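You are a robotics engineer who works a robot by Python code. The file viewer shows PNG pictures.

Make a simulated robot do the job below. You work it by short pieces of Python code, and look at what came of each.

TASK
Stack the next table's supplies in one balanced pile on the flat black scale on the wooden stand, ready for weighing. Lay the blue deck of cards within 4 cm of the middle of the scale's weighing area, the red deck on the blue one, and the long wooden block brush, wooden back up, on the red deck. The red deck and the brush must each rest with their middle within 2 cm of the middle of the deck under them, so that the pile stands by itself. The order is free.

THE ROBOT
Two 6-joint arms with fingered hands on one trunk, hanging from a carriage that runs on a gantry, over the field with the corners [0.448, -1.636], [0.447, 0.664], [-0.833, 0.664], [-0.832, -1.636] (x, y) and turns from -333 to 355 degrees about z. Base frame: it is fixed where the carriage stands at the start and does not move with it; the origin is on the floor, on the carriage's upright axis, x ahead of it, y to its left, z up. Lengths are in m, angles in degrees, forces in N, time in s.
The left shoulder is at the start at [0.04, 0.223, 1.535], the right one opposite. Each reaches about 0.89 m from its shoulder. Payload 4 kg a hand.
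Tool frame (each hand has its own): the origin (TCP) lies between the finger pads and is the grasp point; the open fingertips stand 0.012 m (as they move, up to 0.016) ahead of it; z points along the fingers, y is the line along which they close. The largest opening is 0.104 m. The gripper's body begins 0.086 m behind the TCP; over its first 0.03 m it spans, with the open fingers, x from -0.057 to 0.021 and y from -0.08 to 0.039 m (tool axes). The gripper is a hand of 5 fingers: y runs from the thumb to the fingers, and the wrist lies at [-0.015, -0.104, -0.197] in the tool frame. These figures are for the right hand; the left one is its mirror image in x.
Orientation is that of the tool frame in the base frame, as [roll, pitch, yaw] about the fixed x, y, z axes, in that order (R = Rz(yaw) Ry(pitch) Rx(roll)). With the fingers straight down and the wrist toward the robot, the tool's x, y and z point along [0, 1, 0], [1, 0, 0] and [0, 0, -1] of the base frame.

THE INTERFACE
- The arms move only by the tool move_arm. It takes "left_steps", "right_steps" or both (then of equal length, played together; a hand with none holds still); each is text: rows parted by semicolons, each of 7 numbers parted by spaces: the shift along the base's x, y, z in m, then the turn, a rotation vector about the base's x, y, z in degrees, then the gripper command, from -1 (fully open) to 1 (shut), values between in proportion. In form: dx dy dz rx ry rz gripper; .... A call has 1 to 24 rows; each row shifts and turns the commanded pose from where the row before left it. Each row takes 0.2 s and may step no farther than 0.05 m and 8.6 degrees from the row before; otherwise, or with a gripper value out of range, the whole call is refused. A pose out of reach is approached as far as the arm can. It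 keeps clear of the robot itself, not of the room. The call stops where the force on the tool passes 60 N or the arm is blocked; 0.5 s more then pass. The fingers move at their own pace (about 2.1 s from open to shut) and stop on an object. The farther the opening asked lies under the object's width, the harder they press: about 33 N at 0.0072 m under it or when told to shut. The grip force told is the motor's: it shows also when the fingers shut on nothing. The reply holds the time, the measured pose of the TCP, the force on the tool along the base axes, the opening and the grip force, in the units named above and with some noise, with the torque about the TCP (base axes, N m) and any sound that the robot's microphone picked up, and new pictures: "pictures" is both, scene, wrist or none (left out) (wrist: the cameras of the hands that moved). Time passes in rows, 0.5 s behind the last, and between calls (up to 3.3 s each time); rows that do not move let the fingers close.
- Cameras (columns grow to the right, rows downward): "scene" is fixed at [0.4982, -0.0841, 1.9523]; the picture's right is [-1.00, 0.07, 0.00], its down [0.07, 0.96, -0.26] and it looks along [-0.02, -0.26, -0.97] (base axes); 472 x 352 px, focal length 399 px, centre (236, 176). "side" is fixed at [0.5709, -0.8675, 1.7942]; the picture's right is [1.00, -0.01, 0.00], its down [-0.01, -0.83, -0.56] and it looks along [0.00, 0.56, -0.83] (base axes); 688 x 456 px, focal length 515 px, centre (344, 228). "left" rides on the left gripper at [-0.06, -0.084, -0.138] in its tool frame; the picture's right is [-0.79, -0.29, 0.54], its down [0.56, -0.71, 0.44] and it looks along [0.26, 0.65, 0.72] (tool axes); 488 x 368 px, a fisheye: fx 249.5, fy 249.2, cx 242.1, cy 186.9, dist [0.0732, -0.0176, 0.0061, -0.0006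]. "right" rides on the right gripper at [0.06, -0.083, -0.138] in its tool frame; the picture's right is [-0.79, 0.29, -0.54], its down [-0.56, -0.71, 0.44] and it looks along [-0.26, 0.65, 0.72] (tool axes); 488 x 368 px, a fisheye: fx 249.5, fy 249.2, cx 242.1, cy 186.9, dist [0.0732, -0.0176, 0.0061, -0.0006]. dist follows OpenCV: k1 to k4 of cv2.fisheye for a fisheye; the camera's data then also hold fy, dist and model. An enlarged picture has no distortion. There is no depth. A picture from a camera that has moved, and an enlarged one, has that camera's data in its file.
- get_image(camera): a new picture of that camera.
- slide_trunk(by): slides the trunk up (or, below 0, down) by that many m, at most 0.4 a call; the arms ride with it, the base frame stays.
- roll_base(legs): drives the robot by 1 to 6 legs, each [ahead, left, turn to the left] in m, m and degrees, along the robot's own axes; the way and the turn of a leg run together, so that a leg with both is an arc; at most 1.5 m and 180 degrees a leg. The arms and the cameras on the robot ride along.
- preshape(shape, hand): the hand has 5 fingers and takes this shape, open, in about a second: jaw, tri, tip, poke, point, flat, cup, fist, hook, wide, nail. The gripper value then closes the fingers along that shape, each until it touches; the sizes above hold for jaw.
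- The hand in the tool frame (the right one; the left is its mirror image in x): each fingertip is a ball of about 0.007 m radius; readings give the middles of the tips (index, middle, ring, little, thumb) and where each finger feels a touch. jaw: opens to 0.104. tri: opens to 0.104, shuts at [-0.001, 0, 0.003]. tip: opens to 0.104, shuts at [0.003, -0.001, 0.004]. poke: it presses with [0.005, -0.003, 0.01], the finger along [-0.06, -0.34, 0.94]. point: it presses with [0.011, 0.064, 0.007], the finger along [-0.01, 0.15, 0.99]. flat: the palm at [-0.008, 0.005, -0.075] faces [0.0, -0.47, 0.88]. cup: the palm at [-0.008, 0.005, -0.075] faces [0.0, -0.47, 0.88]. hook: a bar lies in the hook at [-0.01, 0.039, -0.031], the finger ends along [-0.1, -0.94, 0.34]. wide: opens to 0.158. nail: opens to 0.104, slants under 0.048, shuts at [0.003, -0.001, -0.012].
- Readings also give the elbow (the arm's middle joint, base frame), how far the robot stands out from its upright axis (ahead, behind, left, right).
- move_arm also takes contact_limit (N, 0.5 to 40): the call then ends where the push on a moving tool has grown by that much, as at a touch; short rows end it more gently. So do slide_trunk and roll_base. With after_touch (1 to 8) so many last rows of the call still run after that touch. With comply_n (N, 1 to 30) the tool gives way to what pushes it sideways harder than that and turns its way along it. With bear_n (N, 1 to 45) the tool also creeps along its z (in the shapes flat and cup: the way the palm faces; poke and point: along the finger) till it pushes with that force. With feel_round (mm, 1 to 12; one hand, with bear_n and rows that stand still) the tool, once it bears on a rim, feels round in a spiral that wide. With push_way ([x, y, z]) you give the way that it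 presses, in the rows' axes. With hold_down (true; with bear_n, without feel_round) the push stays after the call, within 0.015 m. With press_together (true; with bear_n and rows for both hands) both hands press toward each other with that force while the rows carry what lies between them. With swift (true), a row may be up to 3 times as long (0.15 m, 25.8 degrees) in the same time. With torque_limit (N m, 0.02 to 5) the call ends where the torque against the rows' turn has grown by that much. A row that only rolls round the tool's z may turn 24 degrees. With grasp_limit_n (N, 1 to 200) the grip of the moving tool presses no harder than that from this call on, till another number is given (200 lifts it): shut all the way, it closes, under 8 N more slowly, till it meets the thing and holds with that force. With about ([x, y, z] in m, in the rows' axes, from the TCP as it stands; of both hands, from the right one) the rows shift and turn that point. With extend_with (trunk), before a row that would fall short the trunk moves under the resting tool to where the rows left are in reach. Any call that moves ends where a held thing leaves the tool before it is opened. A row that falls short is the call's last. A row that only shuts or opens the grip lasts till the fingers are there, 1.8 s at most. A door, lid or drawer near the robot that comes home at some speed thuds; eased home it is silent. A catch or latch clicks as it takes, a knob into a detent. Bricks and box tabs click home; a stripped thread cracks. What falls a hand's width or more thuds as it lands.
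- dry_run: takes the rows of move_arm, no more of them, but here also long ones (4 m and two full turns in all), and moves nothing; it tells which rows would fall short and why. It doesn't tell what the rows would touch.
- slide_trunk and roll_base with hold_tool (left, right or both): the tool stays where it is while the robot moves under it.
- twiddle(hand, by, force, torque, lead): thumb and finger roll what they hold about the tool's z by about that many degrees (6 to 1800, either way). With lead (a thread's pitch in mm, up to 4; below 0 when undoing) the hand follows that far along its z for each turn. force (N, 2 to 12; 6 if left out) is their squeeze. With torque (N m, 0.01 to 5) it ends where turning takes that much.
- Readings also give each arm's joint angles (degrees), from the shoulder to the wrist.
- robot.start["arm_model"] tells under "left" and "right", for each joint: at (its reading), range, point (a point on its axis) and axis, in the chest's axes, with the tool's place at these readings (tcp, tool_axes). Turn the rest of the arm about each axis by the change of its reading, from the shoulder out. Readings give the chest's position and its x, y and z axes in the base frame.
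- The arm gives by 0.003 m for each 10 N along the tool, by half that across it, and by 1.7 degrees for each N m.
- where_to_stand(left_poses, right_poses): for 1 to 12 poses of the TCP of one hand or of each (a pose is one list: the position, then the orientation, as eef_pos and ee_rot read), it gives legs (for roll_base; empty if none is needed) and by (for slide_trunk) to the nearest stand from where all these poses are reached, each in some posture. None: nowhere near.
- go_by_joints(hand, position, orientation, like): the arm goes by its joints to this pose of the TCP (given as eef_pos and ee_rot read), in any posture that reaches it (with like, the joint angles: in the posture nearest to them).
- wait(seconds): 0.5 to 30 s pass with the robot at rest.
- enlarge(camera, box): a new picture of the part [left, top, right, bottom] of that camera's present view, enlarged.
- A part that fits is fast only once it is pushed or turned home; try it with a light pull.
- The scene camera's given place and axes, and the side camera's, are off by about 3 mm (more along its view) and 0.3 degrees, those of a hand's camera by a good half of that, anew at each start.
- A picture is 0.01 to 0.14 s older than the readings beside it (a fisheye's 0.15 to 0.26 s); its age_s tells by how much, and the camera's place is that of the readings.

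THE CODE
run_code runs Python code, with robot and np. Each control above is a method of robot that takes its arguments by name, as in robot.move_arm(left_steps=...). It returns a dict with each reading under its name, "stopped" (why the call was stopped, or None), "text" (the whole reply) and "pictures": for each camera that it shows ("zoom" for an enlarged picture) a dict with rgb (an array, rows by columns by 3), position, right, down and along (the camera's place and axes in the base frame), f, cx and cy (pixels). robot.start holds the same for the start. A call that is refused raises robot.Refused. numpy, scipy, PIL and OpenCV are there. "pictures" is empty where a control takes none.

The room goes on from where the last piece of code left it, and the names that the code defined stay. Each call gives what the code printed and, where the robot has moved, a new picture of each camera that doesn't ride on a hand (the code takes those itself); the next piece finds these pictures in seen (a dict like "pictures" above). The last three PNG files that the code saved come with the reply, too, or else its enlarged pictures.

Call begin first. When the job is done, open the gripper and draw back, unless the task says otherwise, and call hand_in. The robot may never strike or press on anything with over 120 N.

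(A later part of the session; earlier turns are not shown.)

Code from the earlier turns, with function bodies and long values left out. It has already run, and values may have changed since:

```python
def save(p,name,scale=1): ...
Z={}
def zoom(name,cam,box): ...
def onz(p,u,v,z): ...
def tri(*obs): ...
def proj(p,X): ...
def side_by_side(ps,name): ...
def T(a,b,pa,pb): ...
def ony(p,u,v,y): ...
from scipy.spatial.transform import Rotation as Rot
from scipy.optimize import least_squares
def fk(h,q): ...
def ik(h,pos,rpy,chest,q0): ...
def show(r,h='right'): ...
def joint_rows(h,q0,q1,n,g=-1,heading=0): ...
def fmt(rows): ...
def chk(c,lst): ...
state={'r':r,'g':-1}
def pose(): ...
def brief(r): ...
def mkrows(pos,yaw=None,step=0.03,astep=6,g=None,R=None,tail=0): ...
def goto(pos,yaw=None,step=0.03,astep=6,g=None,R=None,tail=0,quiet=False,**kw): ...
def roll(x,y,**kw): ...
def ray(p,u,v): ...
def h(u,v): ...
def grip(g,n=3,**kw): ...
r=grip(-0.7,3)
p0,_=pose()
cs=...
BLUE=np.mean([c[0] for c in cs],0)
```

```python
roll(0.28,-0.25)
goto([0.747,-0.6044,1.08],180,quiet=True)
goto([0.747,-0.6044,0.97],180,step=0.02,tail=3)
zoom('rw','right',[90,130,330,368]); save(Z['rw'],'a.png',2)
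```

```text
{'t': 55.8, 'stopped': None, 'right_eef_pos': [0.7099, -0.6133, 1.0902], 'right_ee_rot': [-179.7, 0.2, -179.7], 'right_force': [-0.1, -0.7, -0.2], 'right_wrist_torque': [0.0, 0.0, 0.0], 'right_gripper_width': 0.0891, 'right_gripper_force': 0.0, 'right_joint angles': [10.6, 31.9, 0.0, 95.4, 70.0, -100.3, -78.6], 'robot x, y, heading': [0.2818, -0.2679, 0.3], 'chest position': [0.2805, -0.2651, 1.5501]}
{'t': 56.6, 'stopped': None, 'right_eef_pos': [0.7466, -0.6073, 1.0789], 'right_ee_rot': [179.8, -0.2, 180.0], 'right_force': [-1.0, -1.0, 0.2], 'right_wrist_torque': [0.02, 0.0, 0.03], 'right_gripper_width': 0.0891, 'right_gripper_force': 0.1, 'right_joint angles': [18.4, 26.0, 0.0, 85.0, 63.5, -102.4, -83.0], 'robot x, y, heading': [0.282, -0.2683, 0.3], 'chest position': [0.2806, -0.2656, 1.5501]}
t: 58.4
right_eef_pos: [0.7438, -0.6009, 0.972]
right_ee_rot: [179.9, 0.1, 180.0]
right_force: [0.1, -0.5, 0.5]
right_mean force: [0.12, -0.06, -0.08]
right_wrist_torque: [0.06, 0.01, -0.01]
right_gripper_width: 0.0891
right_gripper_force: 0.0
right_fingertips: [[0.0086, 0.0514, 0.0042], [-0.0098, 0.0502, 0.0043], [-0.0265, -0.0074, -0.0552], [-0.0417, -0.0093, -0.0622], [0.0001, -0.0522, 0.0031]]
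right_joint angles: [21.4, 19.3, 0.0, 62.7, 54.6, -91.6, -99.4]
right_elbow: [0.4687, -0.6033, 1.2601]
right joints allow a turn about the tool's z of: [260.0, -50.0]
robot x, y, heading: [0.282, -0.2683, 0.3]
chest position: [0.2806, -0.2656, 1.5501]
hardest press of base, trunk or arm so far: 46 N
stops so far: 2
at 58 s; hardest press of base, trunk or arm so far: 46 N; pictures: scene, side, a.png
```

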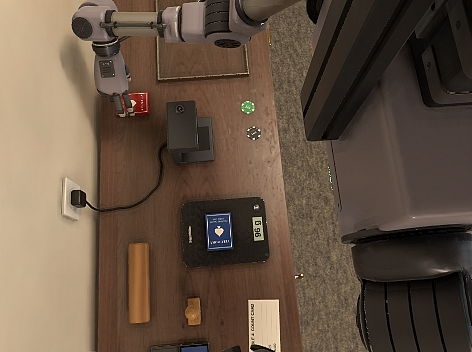

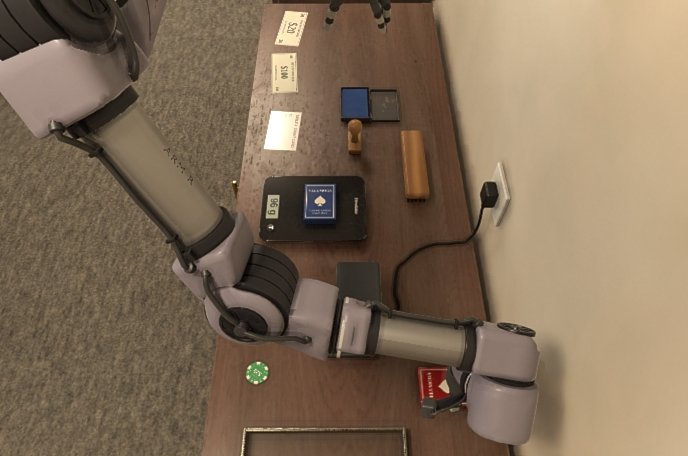

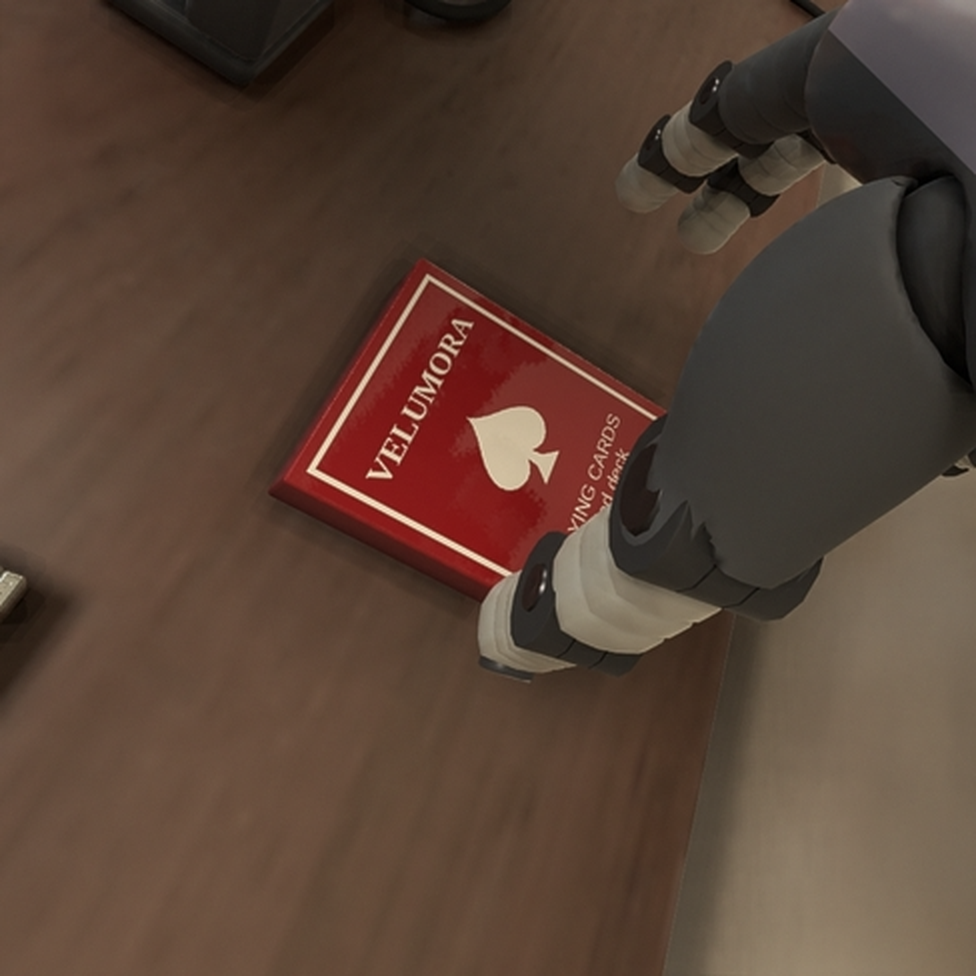

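```python
a=tri((Z['rw'],*h(423,257)),(Z['rd'],170,105)); b=tri((Z['rw'],*h(285,477)),(Z['rd'],189,336)); print(a,b)
print(onz(Z['rw'],*h(423,257),0.9175),onz(Z['rw'],*h(285,477),0.9175))
RED=(a[0]+b[0])/2+[0.0455,0,0]; print(RED)
assert np.linalg.norm(RED[:2]-[0.747,-0.6044])<0.005
goto([RED[0],RED[1],0.935],180,step=0.012,tail=1,quiet=True)
r=goto([RED[0],RED[1],0.9145],180,step=0.003,contact_limit=3)
zoom('rw2','right',[130,150,310,330]); save(Z['rw2'],'a.png',2)
```

```text
(array([ 0.701 , -0.5712,  0.9151]), [0.000985673673298472, 0.0009856736732983902]) (array([ 0.698 , -0.6428,  0.9385]), [0.0003037871852405603, 0.0003037871852404315])
[ 0.6998 -0.573   0.9175] [ 0.6998 -0.6379  0.9175]
[ 0.745  -0.607   0.9268]
{'t': 59.7, 'stopped': None, 'right_eef_pos': [0.7469, -0.6068, 0.9349], 'right_ee_rot': [-179.7, -0.1, 179.9], 'right_force': [0.5, 0.7, -0.5], 'right_wrist_torque': [0.02, 0.03, -0.01], 'right_gripper_width': 0.0891, 'right_gripper_force': 0.1, 'right_joint angles': [27.3, 17.8, 0.0, 46.5, 52.1, -85.7, -108.3], 'robot x, y, heading': [0.282, -0.2683, 0.3], 'chest position': [0.2806, -0.2656, 1.5501]}
t: 61.6
right_eef_pos: [0.7464, -0.6086, 0.9152]
right_ee_rot: [179.7, -0.2, 179.9]
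right_force: [1.1, 0.2, -0.2]
right_wrist_torque: [-0.02, 0.03, 0.0]
right_gripper_width: 0.0891
right_gripper_force: 0.2
right_fingertips: [[0.0086, 0.0514, 0.0042], [-0.0098, 0.0502, 0.0043], [-0.0265, -0.0074, -0.0552], [-0.0417, -0.0093, -0.0622], [0.0001, -0.0522, 0.0031]]
right_joint angles: [32.9, 17.1, 0.0, 32.6, 51.7, -81.0, -115.5]
right_elbow: [0.5246, -0.5901, 1.2883]
right joints allow a turn about the tool's z of: [220.0, 0.0]
robot x, y, heading: [0.282, -0.2683, 0.3]
chest position: [0.2807, -0.2656, 1.5501]
hardest press of base, trunk or arm so far: 46 N
stops so far: 2
at 62 s; hardest press of base, trunk or arm so far: 46 N; pictures: scene, side, a.png
```

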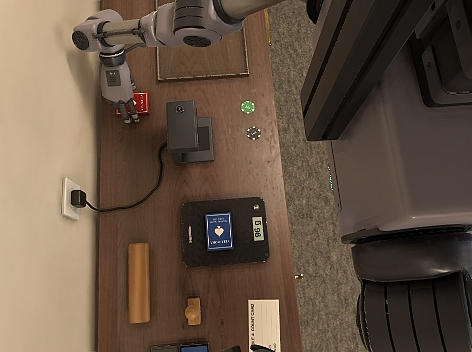

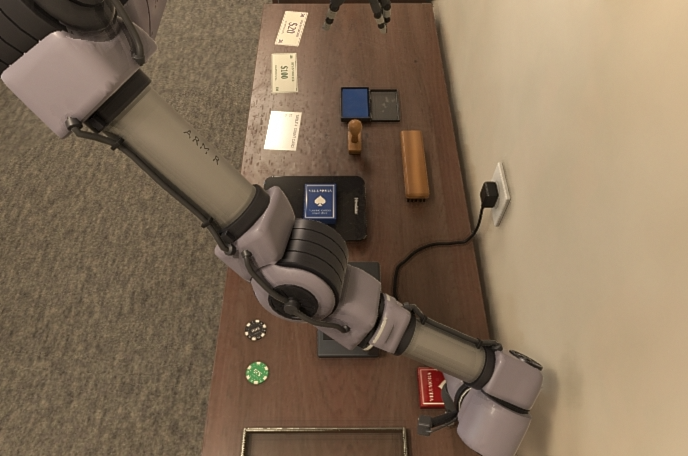

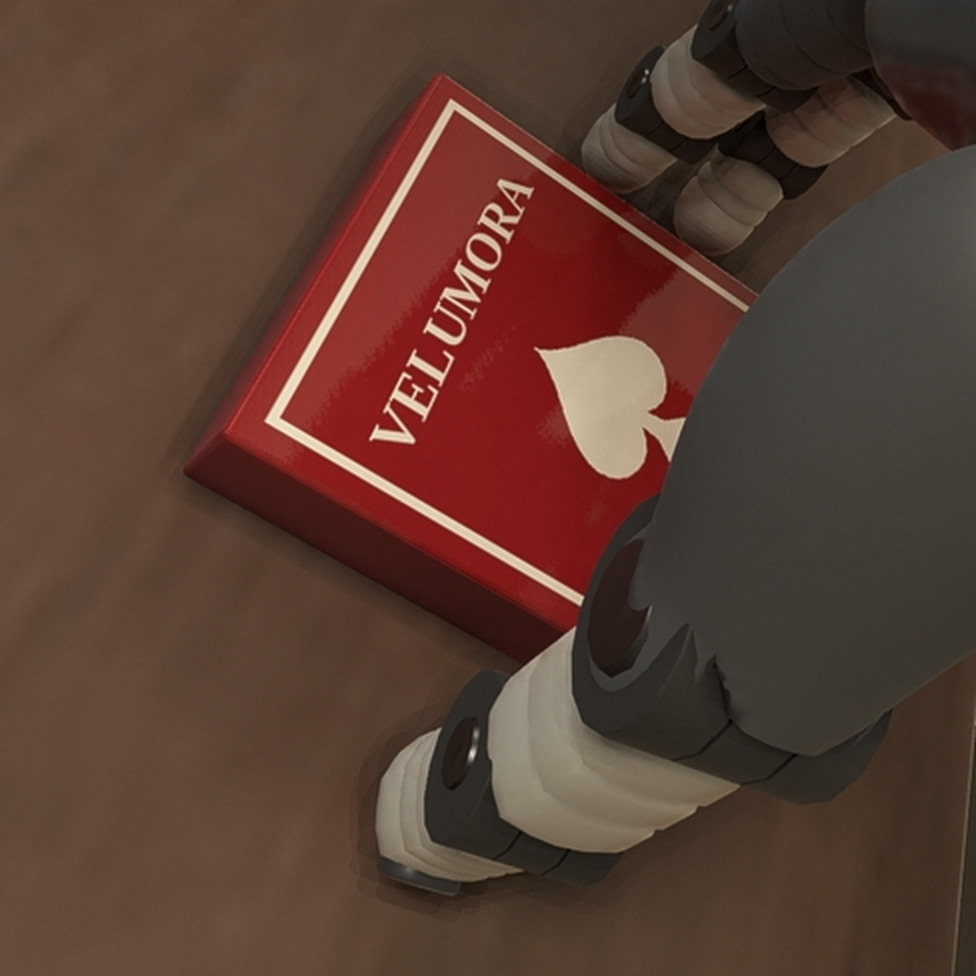

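```python
a=onz(Z['rw2'],*h(441,73),0.9175);b=onz(Z['rw2'],*h(227,431),0.9175);RED=(a+b)/2+[0.0455,0,0];print(a,b,RED)
goto([RED[0],RED[1],0.9145],180,step=0.002,tail=1,quiet=True)
r=grip(1,4,grasp_limit_n=12)
assert 0.055<r['right_gripper_width']<0.068
zoom('rw3','right',[130,150,310,330]);PG=pose()
p0,_=pose()
goto(p0+[0,0,0.02],step=0.005,quiet=True)
goto(p0+[-0.01,0,0.075],step=0.015,tail=3)
zoom('rw4','right',[130,150,310,330]); side_by_side([Z['rw3'],Z['rw4']],'a.png')
```

```text
[ 0.7004 -0.572   0.9175] [ 0.7003 -0.6373  0.9175] [ 0.7459 -0.6046  0.9175]
{'t': 62.4, 'stopped': None, 'right_eef_pos': [0.7454, -0.6053, 0.9129], 'right_ee_rot': [-179.7, -0.1, -180.0], 'right_force': [1.1, -0.2, 1.1], 'right_wrist_torque': [0.04, 0.01, 0.0], 'right_gripper_width': 0.0891, 'right_gripper_force': 0.0, 'right_joint angles': [31.4, 16.7, 0.0, 35.3, 51.2, -81.1, -114.0], 'robot x, y, heading': [0.282, -0.2683, 0.3], 'chest position': [0.2807, -0.2656, 1.5501]}
t: 64.8
right_eef_pos: [0.7455, -0.6052, 0.9128]
right_ee_rot: [-179.7, -0.1, -180.0]
right_force: [0.0, 0.6, -0.2]
right_mean force: [-0.26, 0.11, 0.06]
right_wrist_torque: [-0.03, 0.01, 0.01]
right_gripper_width: 0.0603
right_gripper_force: 12.0
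right_fingertips: [[0.0091, 0.036, 0.0037], [-0.0105, 0.0366, 0.0039], [-0.0263, -0.0064, -0.0641], [-0.0424, -0.0092, -0.0678], [0.0002, -0.039, 0.0035]]
right_touch: [[0.0089, 0.0313, 0.0034], [-0.0102, 0.0319, 0.0045], -, -, [0.0005, -0.034, 0.0034]]
right_joint angles: [31.4, 16.7, 0.0, 35.3, 51.1, -81.1, -114.0]
right_elbow: [0.5204, -0.588, 1.2846]
right joints allow a turn about the tool's z of: [220.0, 0.0]
robot x, y, heading: [0.282, -0.2683, 0.3]
chest position: [0.2807, -0.2656, 1.5501]
hardest press of base, trunk or arm so far: 46 N
stops so far: 2
{'t': 66.2, 'stopped': None, 'right_eef_pos': [0.7428, -0.6058, 0.9337], 'right_ee_rot': [-179.7, -0.1, -180.0], 'right_force': [0.5, -0.9, -1.0], 'right_wrist_torque': [-0.03, 0.0, 0.0], 'right_gripper_width': 0.0602, 'right_gripper_force': 11.9, 'right_joint angles': [25.8, 17.8, 0.0, 48.7, 52.4, -85.9, -107.4], 'robot x, y, heading': [0.282, -0.2683, 0.3], 'chest position': [0.2807, -0.2656, 1.5501]}
t: 67.7
right_eef_pos: [0.7372, -0.6047, 0.9895]
right_ee_rot: [-179.7, -0.1, -180.0]
right_force: [0.3, -0.3, -1.6]
right_mean force: [-0.26, 0.0, -0.16]
right_wrist_torque: [-0.01, 0.01, -0.02]
right_gripper_width: 0.0612
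right_gripper_force: 12.1
right_fingertips: [[0.0091, 0.036, 0.0037], [-0.0105, 0.0366, 0.0039], [-0.0275, -0.0044, -0.0653], [-0.0435, -0.0071, -0.0708], [0.0002, -0.039, 0.0035]]
right_touch: [[0.0082, 0.0328, 0.0045], [-0.0102, 0.0319, 0.0041], -, -, [0.0005, -0.0342, 0.0031]]
right_joint angles: [18.7, 20.9, 0.0, 69.5, 56.3, -93.8, -95.8]
right_elbow: [0.4533, -0.6118, 1.2564]
right joints allow a turn about the tool's z of: [260.0, -70.0]
robot x, y, heading: [0.282, -0.2683, 0.3]
chest position: [0.2807, -0.2656, 1.5501]
hardest press of base, trunk or arm so far: 46 N
stops so far: 2
at 68 s; hardest press of base, trunk or arm so far: 46 N; pictures: scene, side, a.png
```

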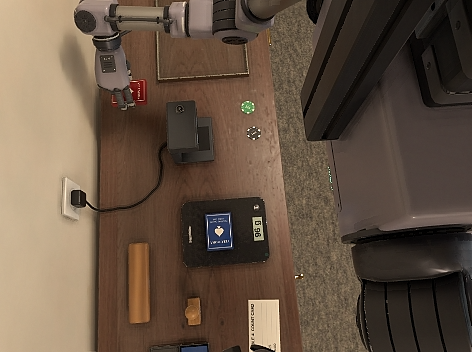

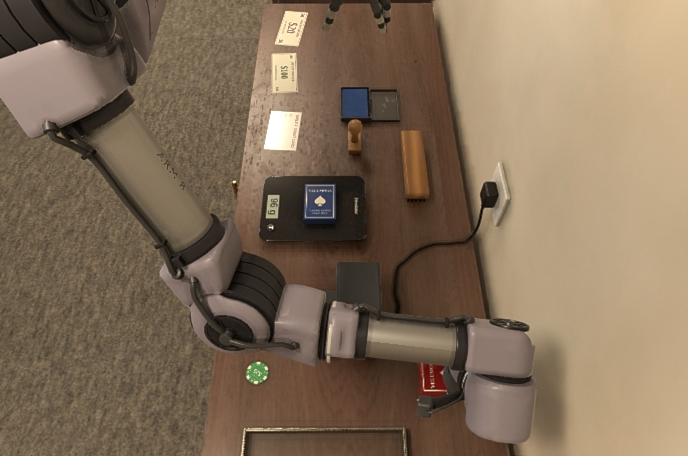

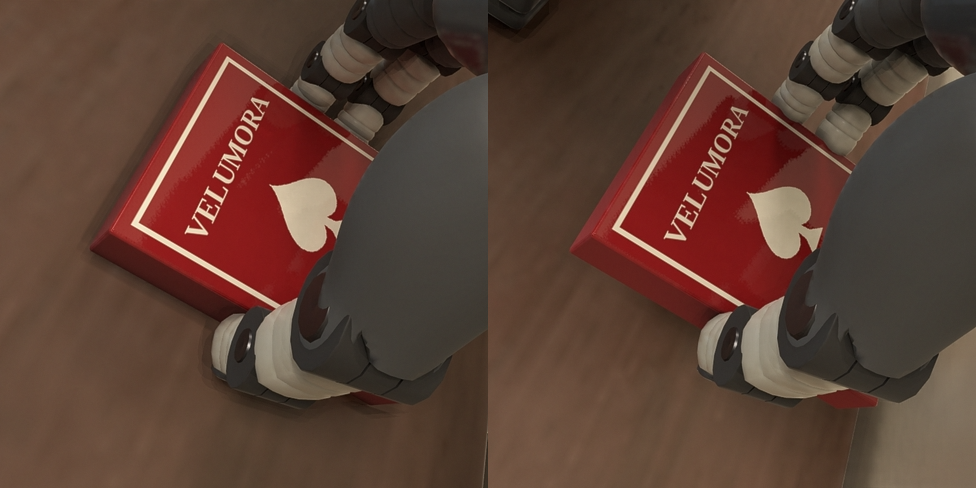

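```python
r=robot.wait(seconds=1.5); brief(r)
zoom('rw5','right',[130,150,310,330]); save(Z['rw5'],'a.png',2)
side_by_side([Z['rw4'],Z['rw5']],'b.png')
zoom('t3','side',[390,330,510,430]);zoom('t4','scene',[90,60,170,130]); side_by_side([Z['t3'],Z['t4']],'c.png')
```

```text
t: 69.2
right_eef_pos: [0.7373, -0.6046, 0.9894]
right_ee_rot: [-179.7, -0.1, -180.0]
right_force: [0.5, 0.2, -0.5]
right_mean force: [-0.13, -0.14, -1.06]
right_wrist_torque: [0.03, -0.01, 0.02]
right_gripper_width: 0.0612
right_gripper_force: 11.8
right_fingertips: [[0.0091, 0.036, 0.0037], [-0.0105, 0.0366, 0.0039], [-0.0275, -0.0044, -0.0653], [-0.0435, -0.0071, -0.0708], [0.0002, -0.039, 0.0035]]
right_touch: [[0.0096, 0.0323, 0.0043], [-0.0096, 0.0323, 0.004], -, -, [0.0003, -0.0343, 0.0027]]
right_joint angles: [18.7, 20.9, 0.0, 69.5, 56.3, -93.8, -95.8]
right_elbow: [0.4533, -0.6118, 1.2564]
robot x, y, heading: [0.282, -0.2683, 0.3]
chest position: [0.2806, -0.2656, 1.5501]
hardest press of base, trunk or arm so far: 46 N
stops so far: 2
at 69 s; hardest press of base, trunk or arm so far: 46 N; pictures: scene, side, a.png, b.png, c.png
```

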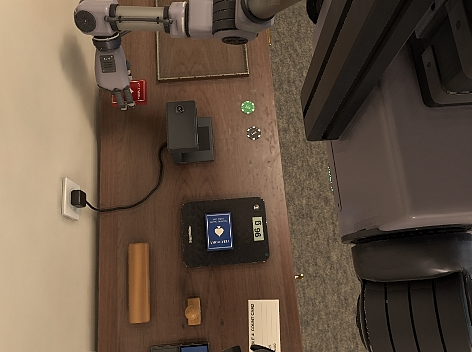

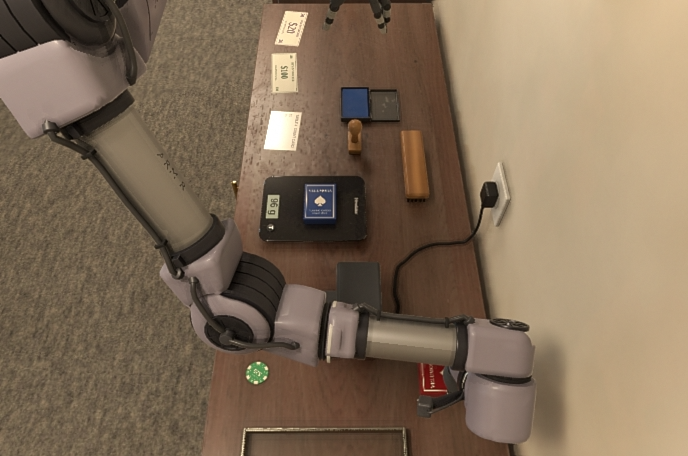

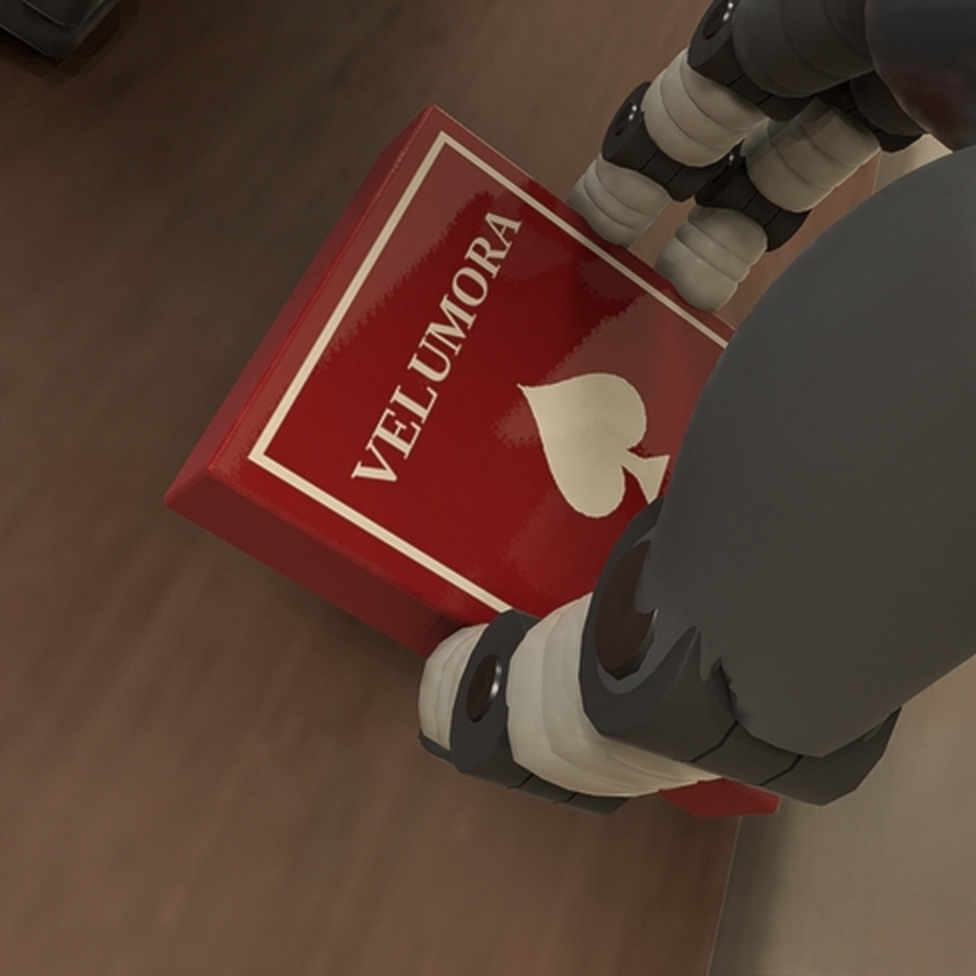

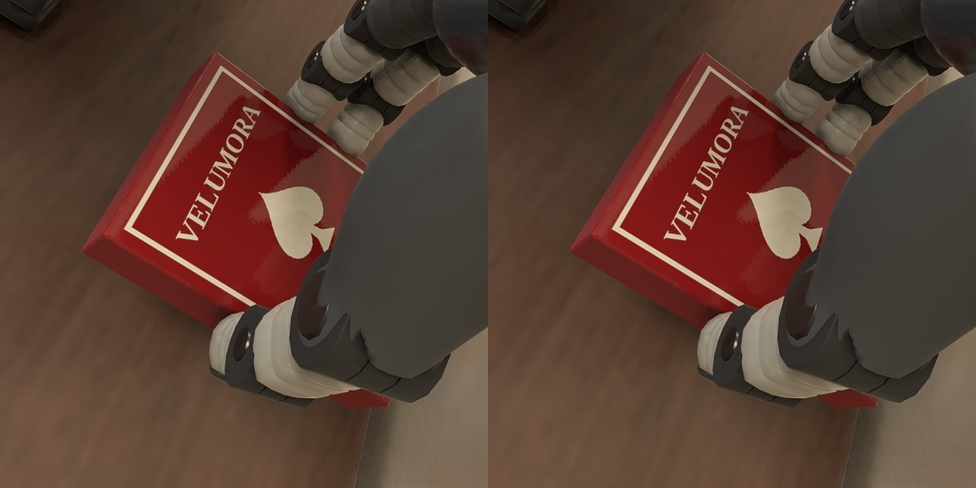

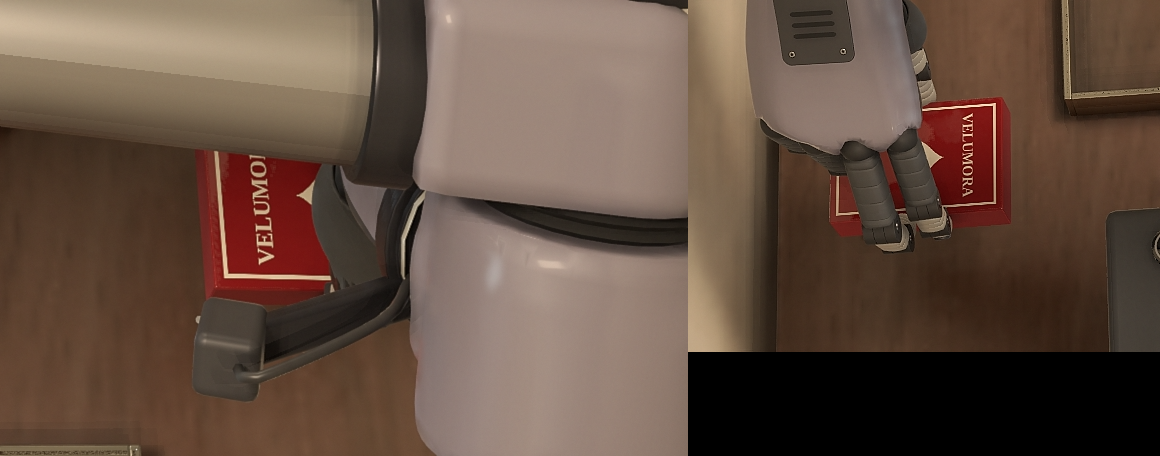

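```python
L,Wd,H=0.0905,0.065,0.018
def deck_in_tool(p,obs,P):
    p0,R0=P
    def f(x):
        out=[]
        for X,uv in obs:
            Xt=Rot.from_rotvec(x[3:]).apply(X)+x[:3]
            out+=list(proj(p,p0+R0.apply(Xt))-np.array(h(*uv)))
        return out
    s=least_squares(f,np.zeros(6)); return s.x,np.abs(s.fun).max()
obs=[((L/2,Wd/2,-H/2),(432,105)),((L/2,-Wd/2,-H/2),(208,467)),((L/2,-Wd/2,H/2),(165,501)),((-L/2,-Wd/2,-H/2),(779,808)),((-L/2,-Wd/2,H/2),(697,816)),((L/2,Wd/2,H/2),(378,155))]
x,e=deck_in_tool(Z['rw5'],obs,pose()); print(x[:3],np.degrees(x[3:]),e)
for s in (1,-1): print('top edge at',s,Rot.from_rotvec(x[3:]).apply([0,s*Wd/2,-H/2])+x[:3])
```

```text
[-0.0011 -0.0008  0.0096] [0.7443 1.8978 0.7585] 1.2454731040446063
top edge at 1 [-0.0018  0.0318  0.0011]
top edge at -1 [-0.001  -0.0332  0.0002]
at 69 s; hardest press of base, trunk or arm so far: 46 N; pictures: none, as the robot has not moved
```

```python
goto([0.744,-0.6046,0.935],180,step=0.012,tail=1,quiet=True)
r=goto([0.744,-0.6046,0.912],180,step=0.002,contact_limit=2.5)
zoom('rw6','right',[130,150,310,330]); save(Z['rw6'],'a.png',2)
```

```text
{'t': 70.6, 'stopped': None, 'right_eef_pos': [0.7427, -0.6044, 0.9341], 'right_ee_rot': [-179.8, 0.3, 179.9], 'right_force': [0.8, 0.5, -1.1], 'right_wrist_torque': [-0.02, 0.0, -0.01], 'right_gripper_width': 0.0612, 'right_gripper_force': 12.1, 'right_joint angles': [25.5, 17.8, 0.0, 49.2, 52.6, -85.7, -107.4], 'robot x, y, heading': [0.282, -0.2683, 0.3], 'chest position': [0.2807, -0.2655, 1.5501]}
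t: 73.0
right_eef_pos: [0.7456, -0.6047, 0.9201]
right_ee_rot: [179.8, 0.3, -179.6]
right_force: [1.3, 0.1, 0.9]
right_wrist_torque: [-0.02, -0.03, -0.01]
right_gripper_width: 0.0612
right_gripper_force: 12.0
right_fingertips: [[0.0091, 0.036, 0.0037], [-0.0105, 0.0366, 0.0039], [-0.0275, -0.0044, -0.0653], [-0.0435, -0.0071, -0.0708], [0.0002, -0.039, 0.0035]]
right_touch: [[0.0086, 0.0324, 0.0036], [-0.0107, 0.0315, 0.0048], -, -, [0.0004, -0.034, 0.0032]]
right_joint angles: [28.9, 17.1, 0.0, 40.9, 52.0, -83.0, -112.0]
right_elbow: [0.5081, -0.5884, 1.2763]
right joints allow a turn about the tool's z of: [230.0, -10.0]
robot x, y, heading: [0.282, -0.2683, 0.3]
chest position: [0.2807, -0.2656, 1.5501]
hardest press of base, trunk or arm so far: 46 N
stops so far: 2
stopped in row 9 (right hand): the force on the tool changed by as much as was asked; the commanded pose now lies on the row's line, as far along as the tool got
at 73 s; hardest press of base, trunk or arm so far: 46 N; pictures: scene, side, a.png
```

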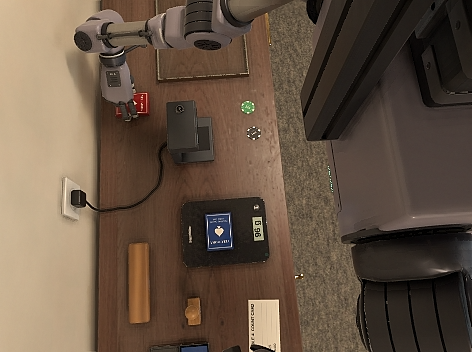

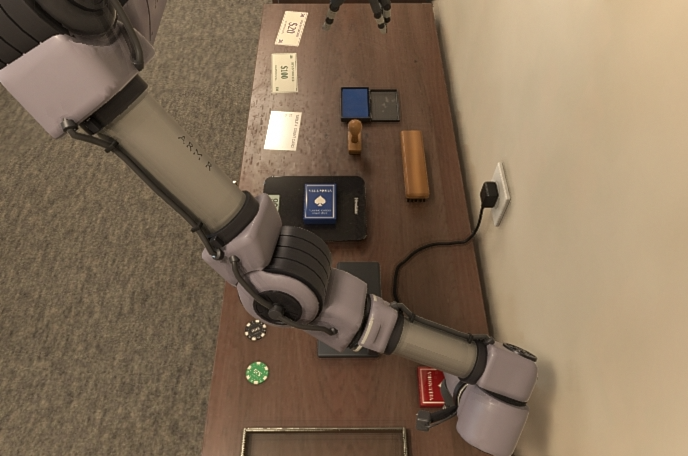

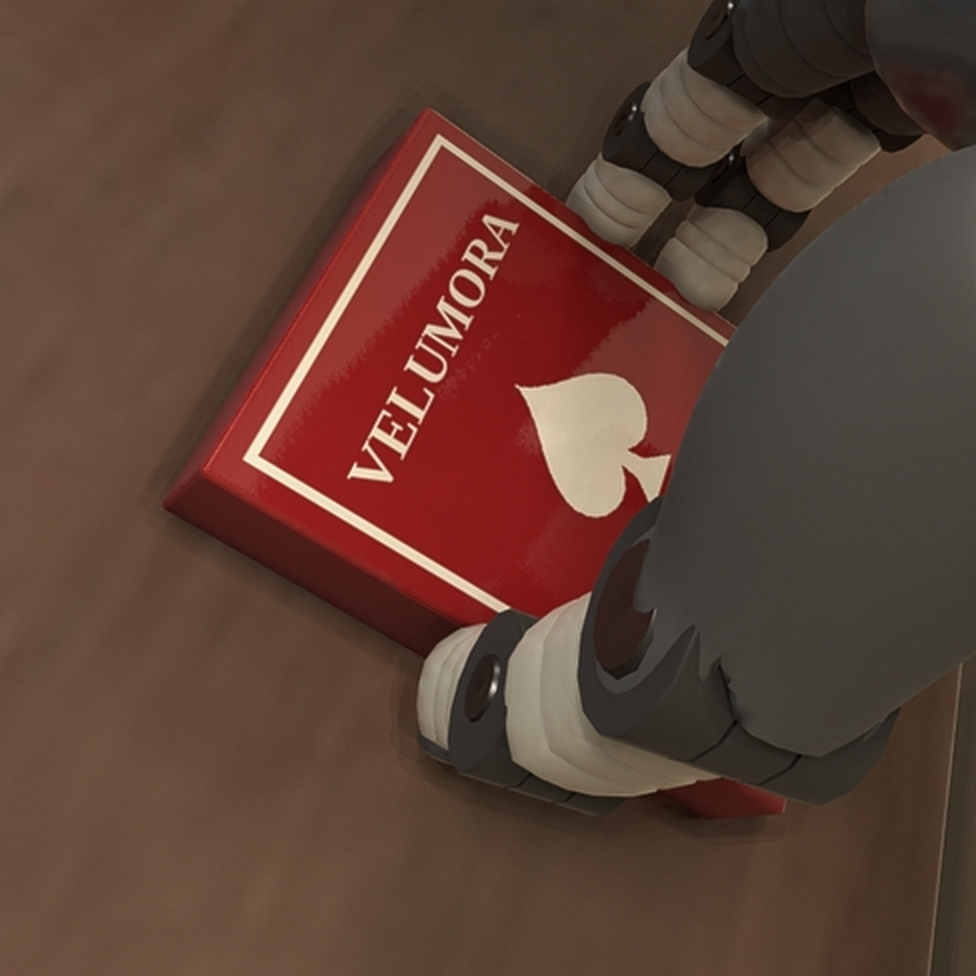

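```python
r=grip(-0.6,2)
zoom('rw7','right',[130,150,310,330])
r=goto([0.7455,-0.6048,0.9138],180,step=0.002,tail=1,quiet=True)
r=grip(1,4,grasp_limit_n=20)
assert 0.054<r['right_gripper_width']<0.068
zoom('rw8','right',[130,150,310,330]);PG=pose()
p0,_=pose()
goto(p0+[0,0,0.012],step=0.002,quiet=True)
zoom('rw9','right',[130,150,310,330])
goto(p0+[-0.005,0,0.06],step=0.006,tail=3)
zoom('rw10','right',[130,150,310,330]); side_by_side([Z['rw8'],Z['rw9'],Z['rw10']],'a.png')
```

```text
t: 74.6
right_eef_pos: [0.7452, -0.6047, 0.9199]
right_ee_rot: [179.9, 0.3, -179.8]
right_force: [1.2, -0.4, 0.2]
right_mean force: [0.03, -0.1, 0.32]
right_wrist_torque: [0.02, 0.0, -0.01]
right_gripper_width: 0.0839
right_gripper_force: 0.1
right_fingertips: [[0.0097, 0.0472, 0.0039], [-0.0097, 0.049, 0.0045], [-0.0264, -0.0074, -0.0565], [-0.0417, -0.009, -0.0624], [0.0, -0.0502, 0.0023]]
right_joint angles: [29.0, 17.1, 0.0, 40.8, 52.0, -83.0, -112.0]
right_elbow: [0.5081, -0.5884, 1.2763]
right joints allow a turn about the tool's z of: [230.0, -10.0]
robot x, y, heading: [0.282, -0.2683, 0.3]
chest position: [0.2807, -0.2656, 1.5501]
hardest press of base, trunk or arm so far: 46 N
stops so far: 2
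{'t': 75.7, 'stopped': None, 'right_eef_pos': [0.7447, -0.6038, 0.9145], 'right_ee_rot': [179.7, -0.2, -179.6], 'right_force': [-0.4, 0.4, -0.4], 'right_wrist_torque': [-0.01, 0.03, -0.02], 'right_gripper_width': 0.0839, 'right_gripper_force': 0.0, 'right_joint angles': [31.6, 16.7, 0.0, 35.2, 51.4, -81.6, -114.2], 'robot x, y, heading': [0.282, -0.2683, 0.3], 'chest position': [0.2807, -0.2656, 1.5501]}
t: 77.8
right_eef_pos: [0.7446, -0.6038, 0.9144]
right_ee_rot: [179.8, -0.2, -179.7]
right_force: [-0.2, -0.7, -0.6]
right_mean force: [0.07, -0.21, 0.01]
right_wrist_torque: [0.01, 0.0, -0.02]
right_gripper_width: 0.0589
right_gripper_force: 19.4
right_fingertips: [[0.0085, 0.0354, 0.0036], [-0.0092, 0.0353, 0.0041], [-0.0271, -0.0057, -0.0625], [-0.0415, -0.0097, -0.0684], [-0.0004, -0.04, 0.0027]]
right_touch: [[0.0095, 0.0315, 0.0042], [-0.0106, 0.0307, 0.0041], -, -, [-0.0013, -0.036, 0.0033]]
right_joint angles: [31.6, 16.7, 0.0, 35.2, 51.4, -81.5, -114.2]
right_elbow: [0.5207, -0.5876, 1.2828]
right joints allow a turn about the tool's z of: [220.0, 0.0]
robot x, y, heading: [0.282, -0.2683, 0.3]
chest position: [0.2806, -0.2656, 1.5501]
hardest press of base, trunk or arm so far: 46 N
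stops so far: 2
{'t': 79.7, 'stopped': None, 'right_eef_pos': [0.7435, -0.6039, 0.9254], 'right_ee_rot': [179.8, -0.3, -179.6], 'right_force': [-1.0, 0.0, -2.3], 'right_wrist_torque': [-0.01, 0.01, 0.0], 'right_gripper_width': 0.0581, 'right_gripper_force': 20.2, 'right_joint angles': [28.2, 17.3, 0.0, 43.3, 52.1, -84.5, -110.2], 'robot x, y, heading': [0.282, -0.2683, 0.3], 'chest position': [0.2805, -0.2656, 1.5501]}
t: 82.1
right_eef_pos: [0.7423, -0.6042, 0.9753]
right_ee_rot: [179.8, -0.2, -179.7]
right_force: [0.4, 0.1, -0.5]
right_mean force: [-0.19, -0.19, -0.94]
right_wrist_torque: [0.01, 0.01, -0.04]
right_gripper_width: 0.0569
right_gripper_force: 20.0
right_fingertips: [[0.0085, 0.0354, 0.0036], [-0.0092, 0.0353, 0.0041], [-0.0271, -0.0043, -0.0651], [-0.0427, -0.0076, -0.0714], [-0.0016, -0.0404, 0.0031]]
right_touch: [[0.0085, 0.0299, 0.0035], [-0.0096, 0.0298, 0.0038], -, -, [-0.0011, -0.0361, 0.003]]
right_joint angles: [21.0, 19.9, 0.0, 63.7, 55.2, -92.3, -99.2]
right_elbow: [0.4643, -0.6059, 1.2571]
right joints allow a turn about the tool's z of: [260.0, -70.0]
robot x, y, heading: [0.282, -0.2683, 0.3]
chest position: [0.2807, -0.2656, 1.5501]
hardest press of base, trunk or arm so far: 46 N
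stops so far: 2
at 82 s; hardest press of base, trunk or arm so far: 46 N; pictures: scene, side, a.png
```

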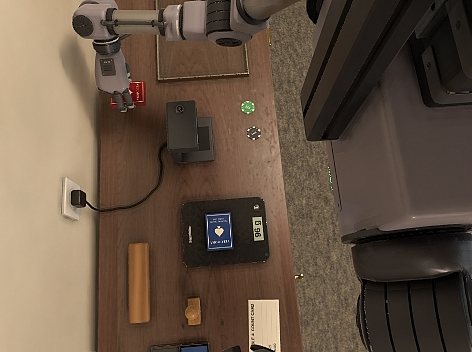

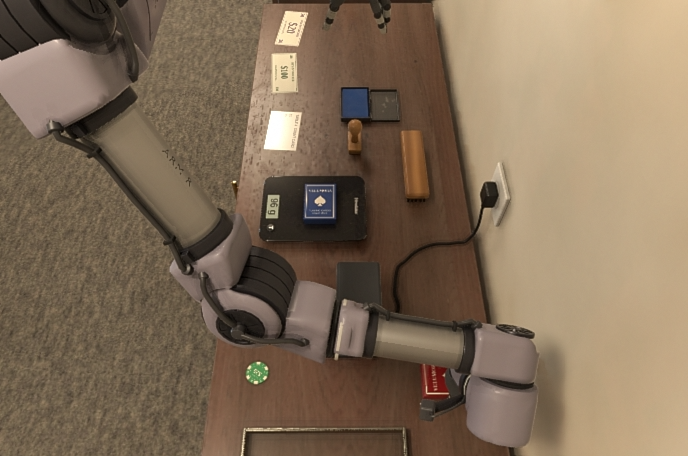

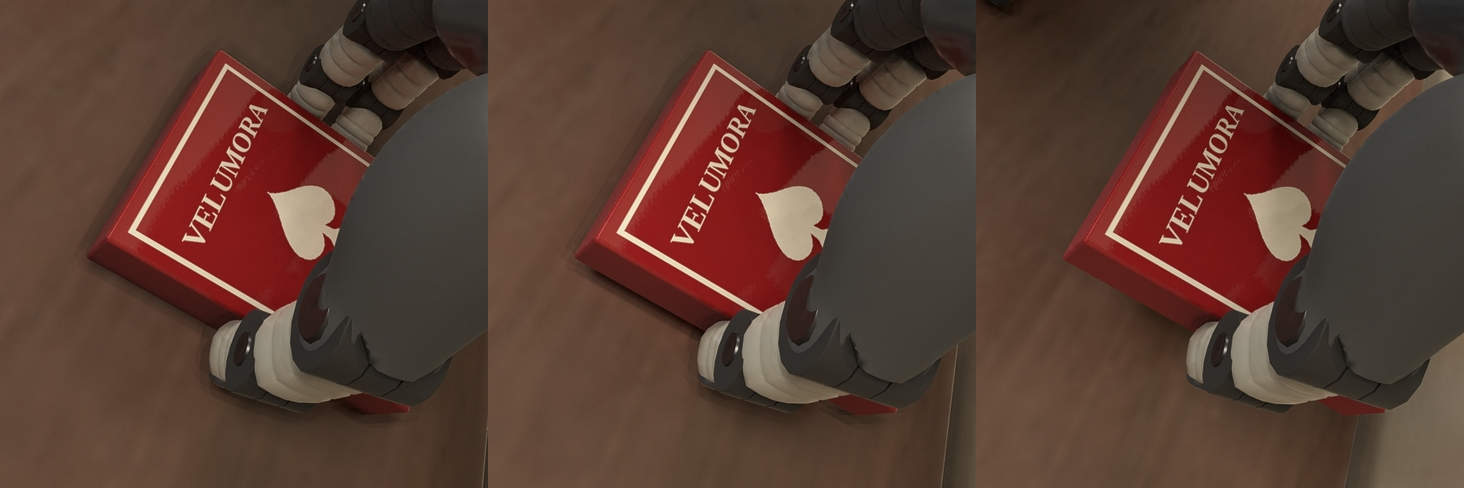

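```python
goto([0.71,-0.604,1.095],180,step=0.012,quiet=True)
zoom('rw11','right',[130,150,310,330])
assert state['r']['right_gripper_width']>0.054
roll(0.08,0.125)
zoom('rw12','right',[130,150,310,330])
goto([0.51,-0.222,1.04],90,astep=4.5,quiet=True)
goto([0.528,-0.2227,0.975],90,step=0.012,tail=3)
zoom('rw13','right',[130,150,310,330]); side_by_side([Z['rw11'],Z['rw12'],Z['rw13']],'a.png')
zoom('t1','side',[240,160,390,260]);zoom('t2','scene',[160,184,290,282]); side_by_side([Z['t1'],Z['t2']],'b.png')
save(Z['rw13'],'c.png',2)
```

```text
{'t': 84.9, 'stopped': None, 'right_eef_pos': [0.7066, -0.6045, 1.0943], 'right_ee_rot': [-179.8, 0.1, 179.8], 'right_force': [0.7, -0.1, -0.3], 'right_wrist_torque': [0.02, 0.0, 0.02], 'right_gripper_width': 0.0565, 'right_gripper_force': 19.3, 'right_joint angles': [10.2, 31.0, 0.0, 97.4, 69.4, -100.4, -76.5], 'robot x, y, heading': [0.282, -0.2683, 0.3], 'chest position': [0.2807, -0.2656, 1.5501]}
{'t': 87.8, 'stopped': None, 'right_eef_pos': [0.5087, -0.2149, 1.094], 'right_ee_rot': [-179.9, -0.1, -179.6], 'right_force': [0.4, 0.6, -1.8], 'right_wrist_torque': [-0.01, 0.03, -0.01], 'right_gripper_width': 0.0566, 'right_gripper_force': 19.9, 'right_joint angles': [10.2, 31.0, 0.0, 97.3, 69.4, -100.5, -76.5], 'robot x, y, heading': [0.0792, 0.1181, 0.7], 'chest position': [0.0789, 0.1186, 1.5502]}
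{'t': 92.4, 'stopped': None, 'right_eef_pos': [0.512, -0.2194, 1.0381], 'right_ee_rot': [-180.0, 0.2, 90.0], 'right_force': [0.8, 0.0, -0.6], 'right_wrist_torque': [0.0, 0.02, -0.01], 'right_gripper_width': 0.0564, 'right_gripper_force': 19.7, 'right_joint angles': [-10.6, 15.6, 0.0, 109.1, 11.1, -61.0, 6.7], 'robot x, y, heading': [0.079, 0.1185, 0.7], 'chest position': [0.0787, 0.1189, 1.5502]}
t: 95.2
right_eef_pos: [0.5266, -0.224, 0.978]
right_ee_rot: [180.0, -0.2, 90.1]
right_force: [0.2, -0.4, 0.0]
right_mean force: [-0.04, 0.02, -1.25]
right_wrist_torque: [-0.01, 0.02, 0.01]
right_gripper_width: 0.0564
right_gripper_force: 20.1
right_fingertips: [[0.0085, 0.0354, 0.0036], [-0.0095, 0.0354, 0.0039], [-0.0271, -0.0043, -0.0651], [-0.0427, -0.0076, -0.0714], [0.0002, -0.0406, 0.0025]]
right_touch: [[0.0092, 0.0306, 0.0042], [-0.0099, 0.0299, 0.0035], -, -, [-0.0004, -0.035, 0.0035]]
right_joint angles: [-6.9, 13.2, 0.0, 95.0, 11.8, -50.9, 2.4]
right_elbow: [0.1134, -0.1823, 1.2131]
right joints allow a turn about the tool's z of: [170.0, -160.0]
robot x, y, heading: [0.079, 0.1185, 0.7]
chest position: [0.0787, 0.1189, 1.5502]
hardest press of base, trunk or arm so far: 46 N
stops so far: 2
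at 95 s; hardest press of base, trunk or arm so far: 46 N; pictures: scene, side, a.png, b.png, c.png
```

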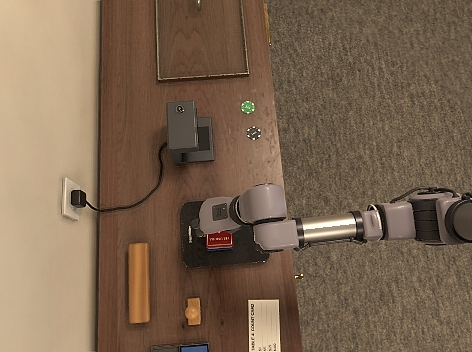

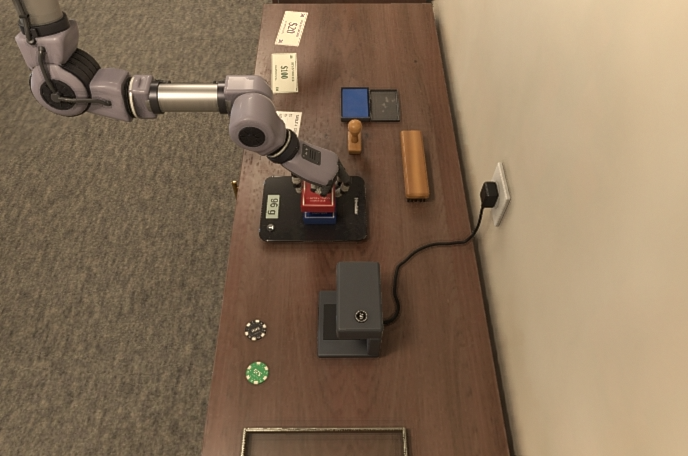

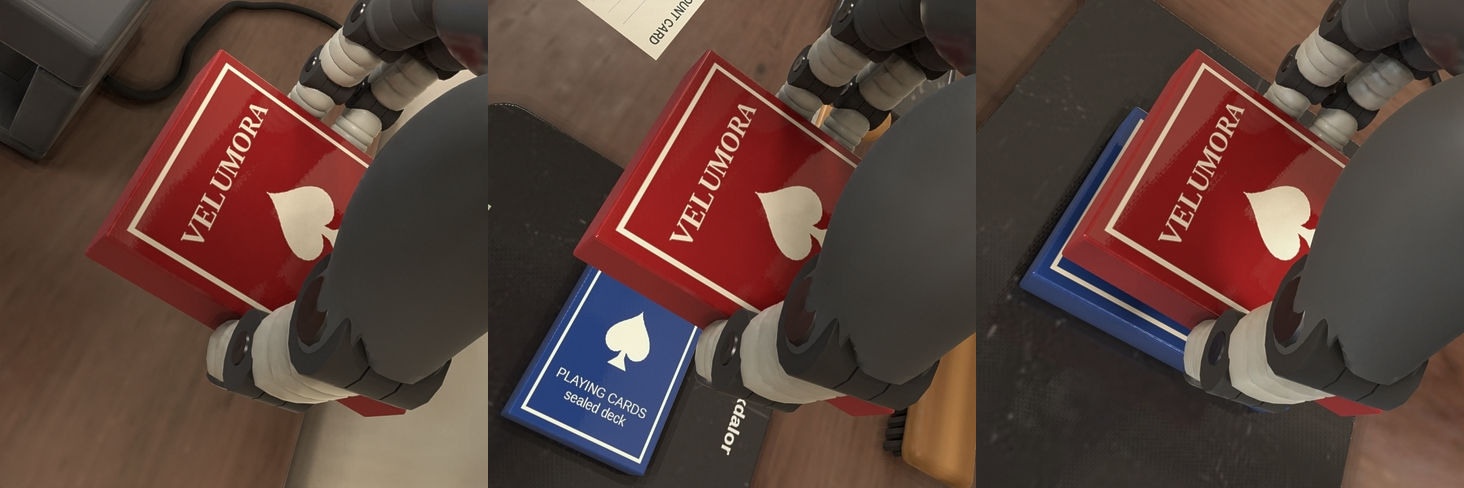

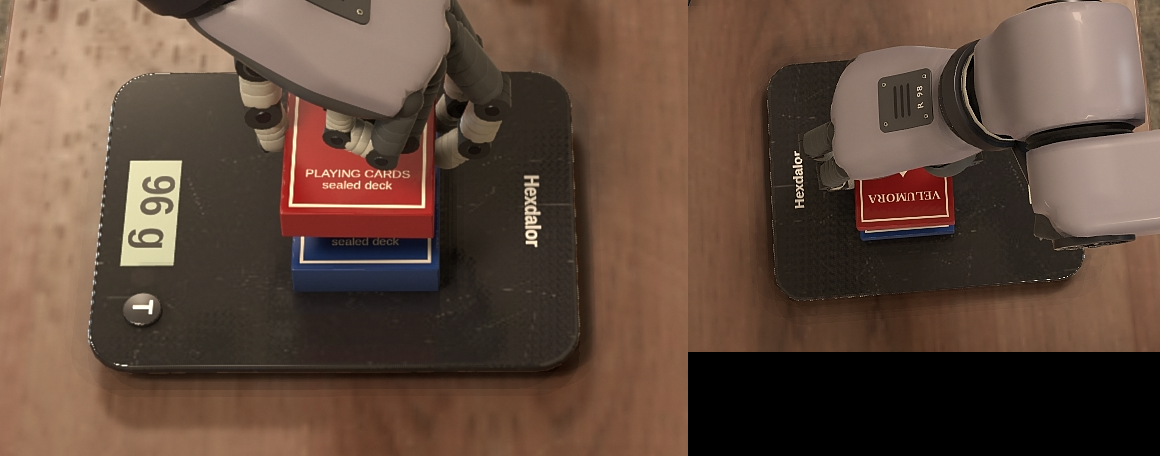

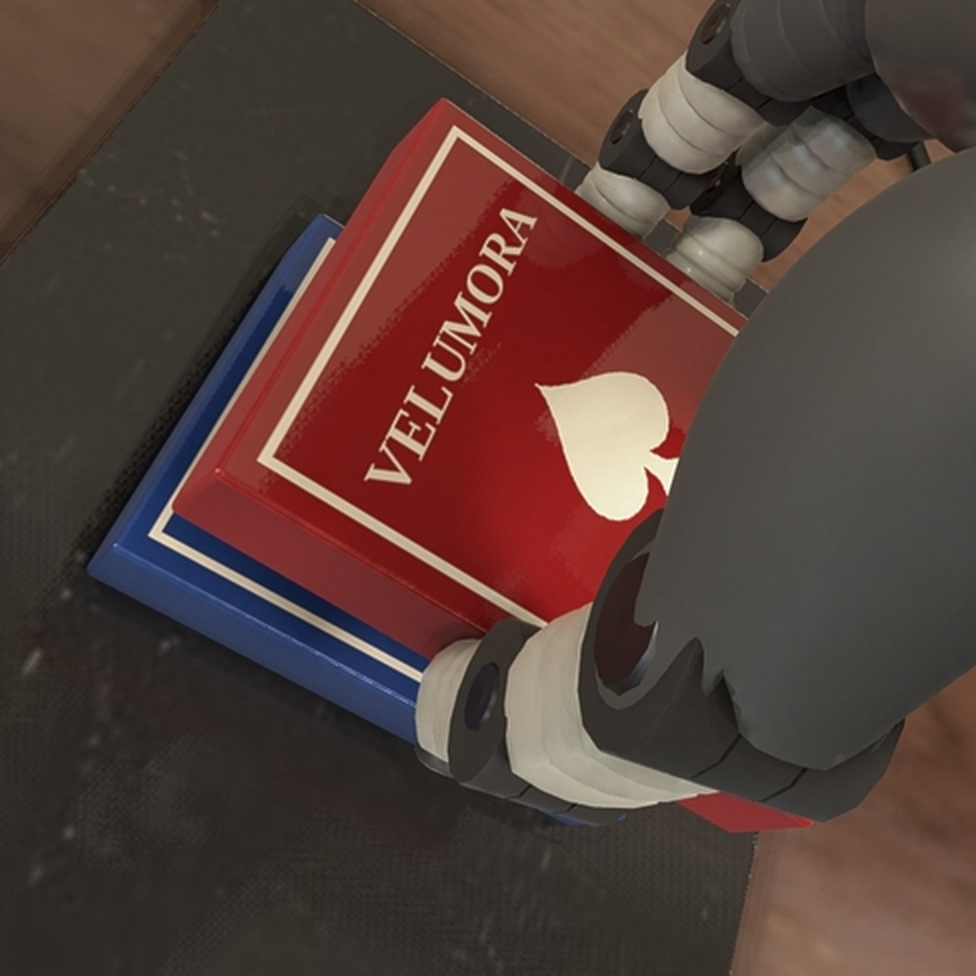

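```python
p=Z['rw13'];p0,R0=pose()
zt=p0[2]+0.0035
rc=(onz(p,*h(443,98),zt)+onz(p,*h(219,471),zt))/2; bc=(onz(p,*h(323,213),0.9352)+onz(p,*h(113,545),0.9352))/2
print(rc,bc, np.linalg.norm(onz(p,*h(443,98),zt)-onz(p,*h(219,471),zt)))
off=(bc-rc)[:2]; print(off)
assert np.abs(off).max()<0.008
tgt=p0[:2]+off
goto([*tgt,0.96],90,step=0.006,tail=1,quiet=True)
r=goto([*tgt,0.944],90,step=0.002,contact_limit=2.5)
zoom('t1','side',[240,160,390,260]);zoom('rw14','right',[130,150,310,330]); side_by_side([Z['t1'],Z['rw14']],'b.png')
```

```text
[ 0.5264 -0.1817  0.9815] [ 0.5276 -0.1796  0.9352] 0.06483838057904352
[0.0012 0.0021]
{'t': 96.5, 'stopped': None, 'right_eef_pos': [0.5286, -0.2201, 0.9587], 'right_ee_rot': [-179.9, 0.3, 90.1], 'right_force': [0.3, -0.1, -1.1], 'right_wrist_torque': [0.0, -0.01, 0.0], 'right_gripper_width': 0.0564, 'right_gripper_force': 19.7, 'right_joint angles': [-5.8, 11.6, 0.0, 91.0, 10.5, -48.2, 1.3], 'robot x, y, heading': [0.079, 0.1185, 0.7], 'chest position': [0.0786, 0.119, 1.5502]}
t: 98.5
right_eef_pos: [0.5304, -0.2225, 0.9504]
right_ee_rot: [179.9, -0.2, 90.2]
right_force: [-0.1, 0.8, 1.9]
right_wrist_torque: [-0.01, -0.05, 0.03]
right_gripper_width: 0.0564
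right_gripper_force: 20.4
right_fingertips: [[0.0085, 0.0354, 0.0036], [-0.0095, 0.0354, 0.0039], [-0.0271, -0.0043, -0.0651], [-0.0427, -0.0076, -0.0714], [0.0002, -0.0406, 0.0025]]
right_touch: [[0.0096, 0.0292, 0.0041], [-0.0103, 0.0301, 0.0039], -, -, [0.0005, -0.0363, 0.0029]]
right_joint angles: [-5.5, 11.8, 0.0, 88.7, 11.6, -46.2, 0.6]
right_elbow: [0.1195, -0.174, 1.2098]
right joints allow a turn about the tool's z of: [170.0, -130.0]
robot x, y, heading: [0.079, 0.1185, 0.7]
chest position: [0.0787, 0.119, 1.5502]
hardest press of base, trunk or arm so far: 46 N
stops so far: 2
stopped in row 8 (right hand): the force on the tool changed by as much as was asked; the commanded pose now lies on the row's line, as far along as the tool got
at 99 s; hardest press of base, trunk or arm so far: 46 N; pictures: scene, side, b.png
```

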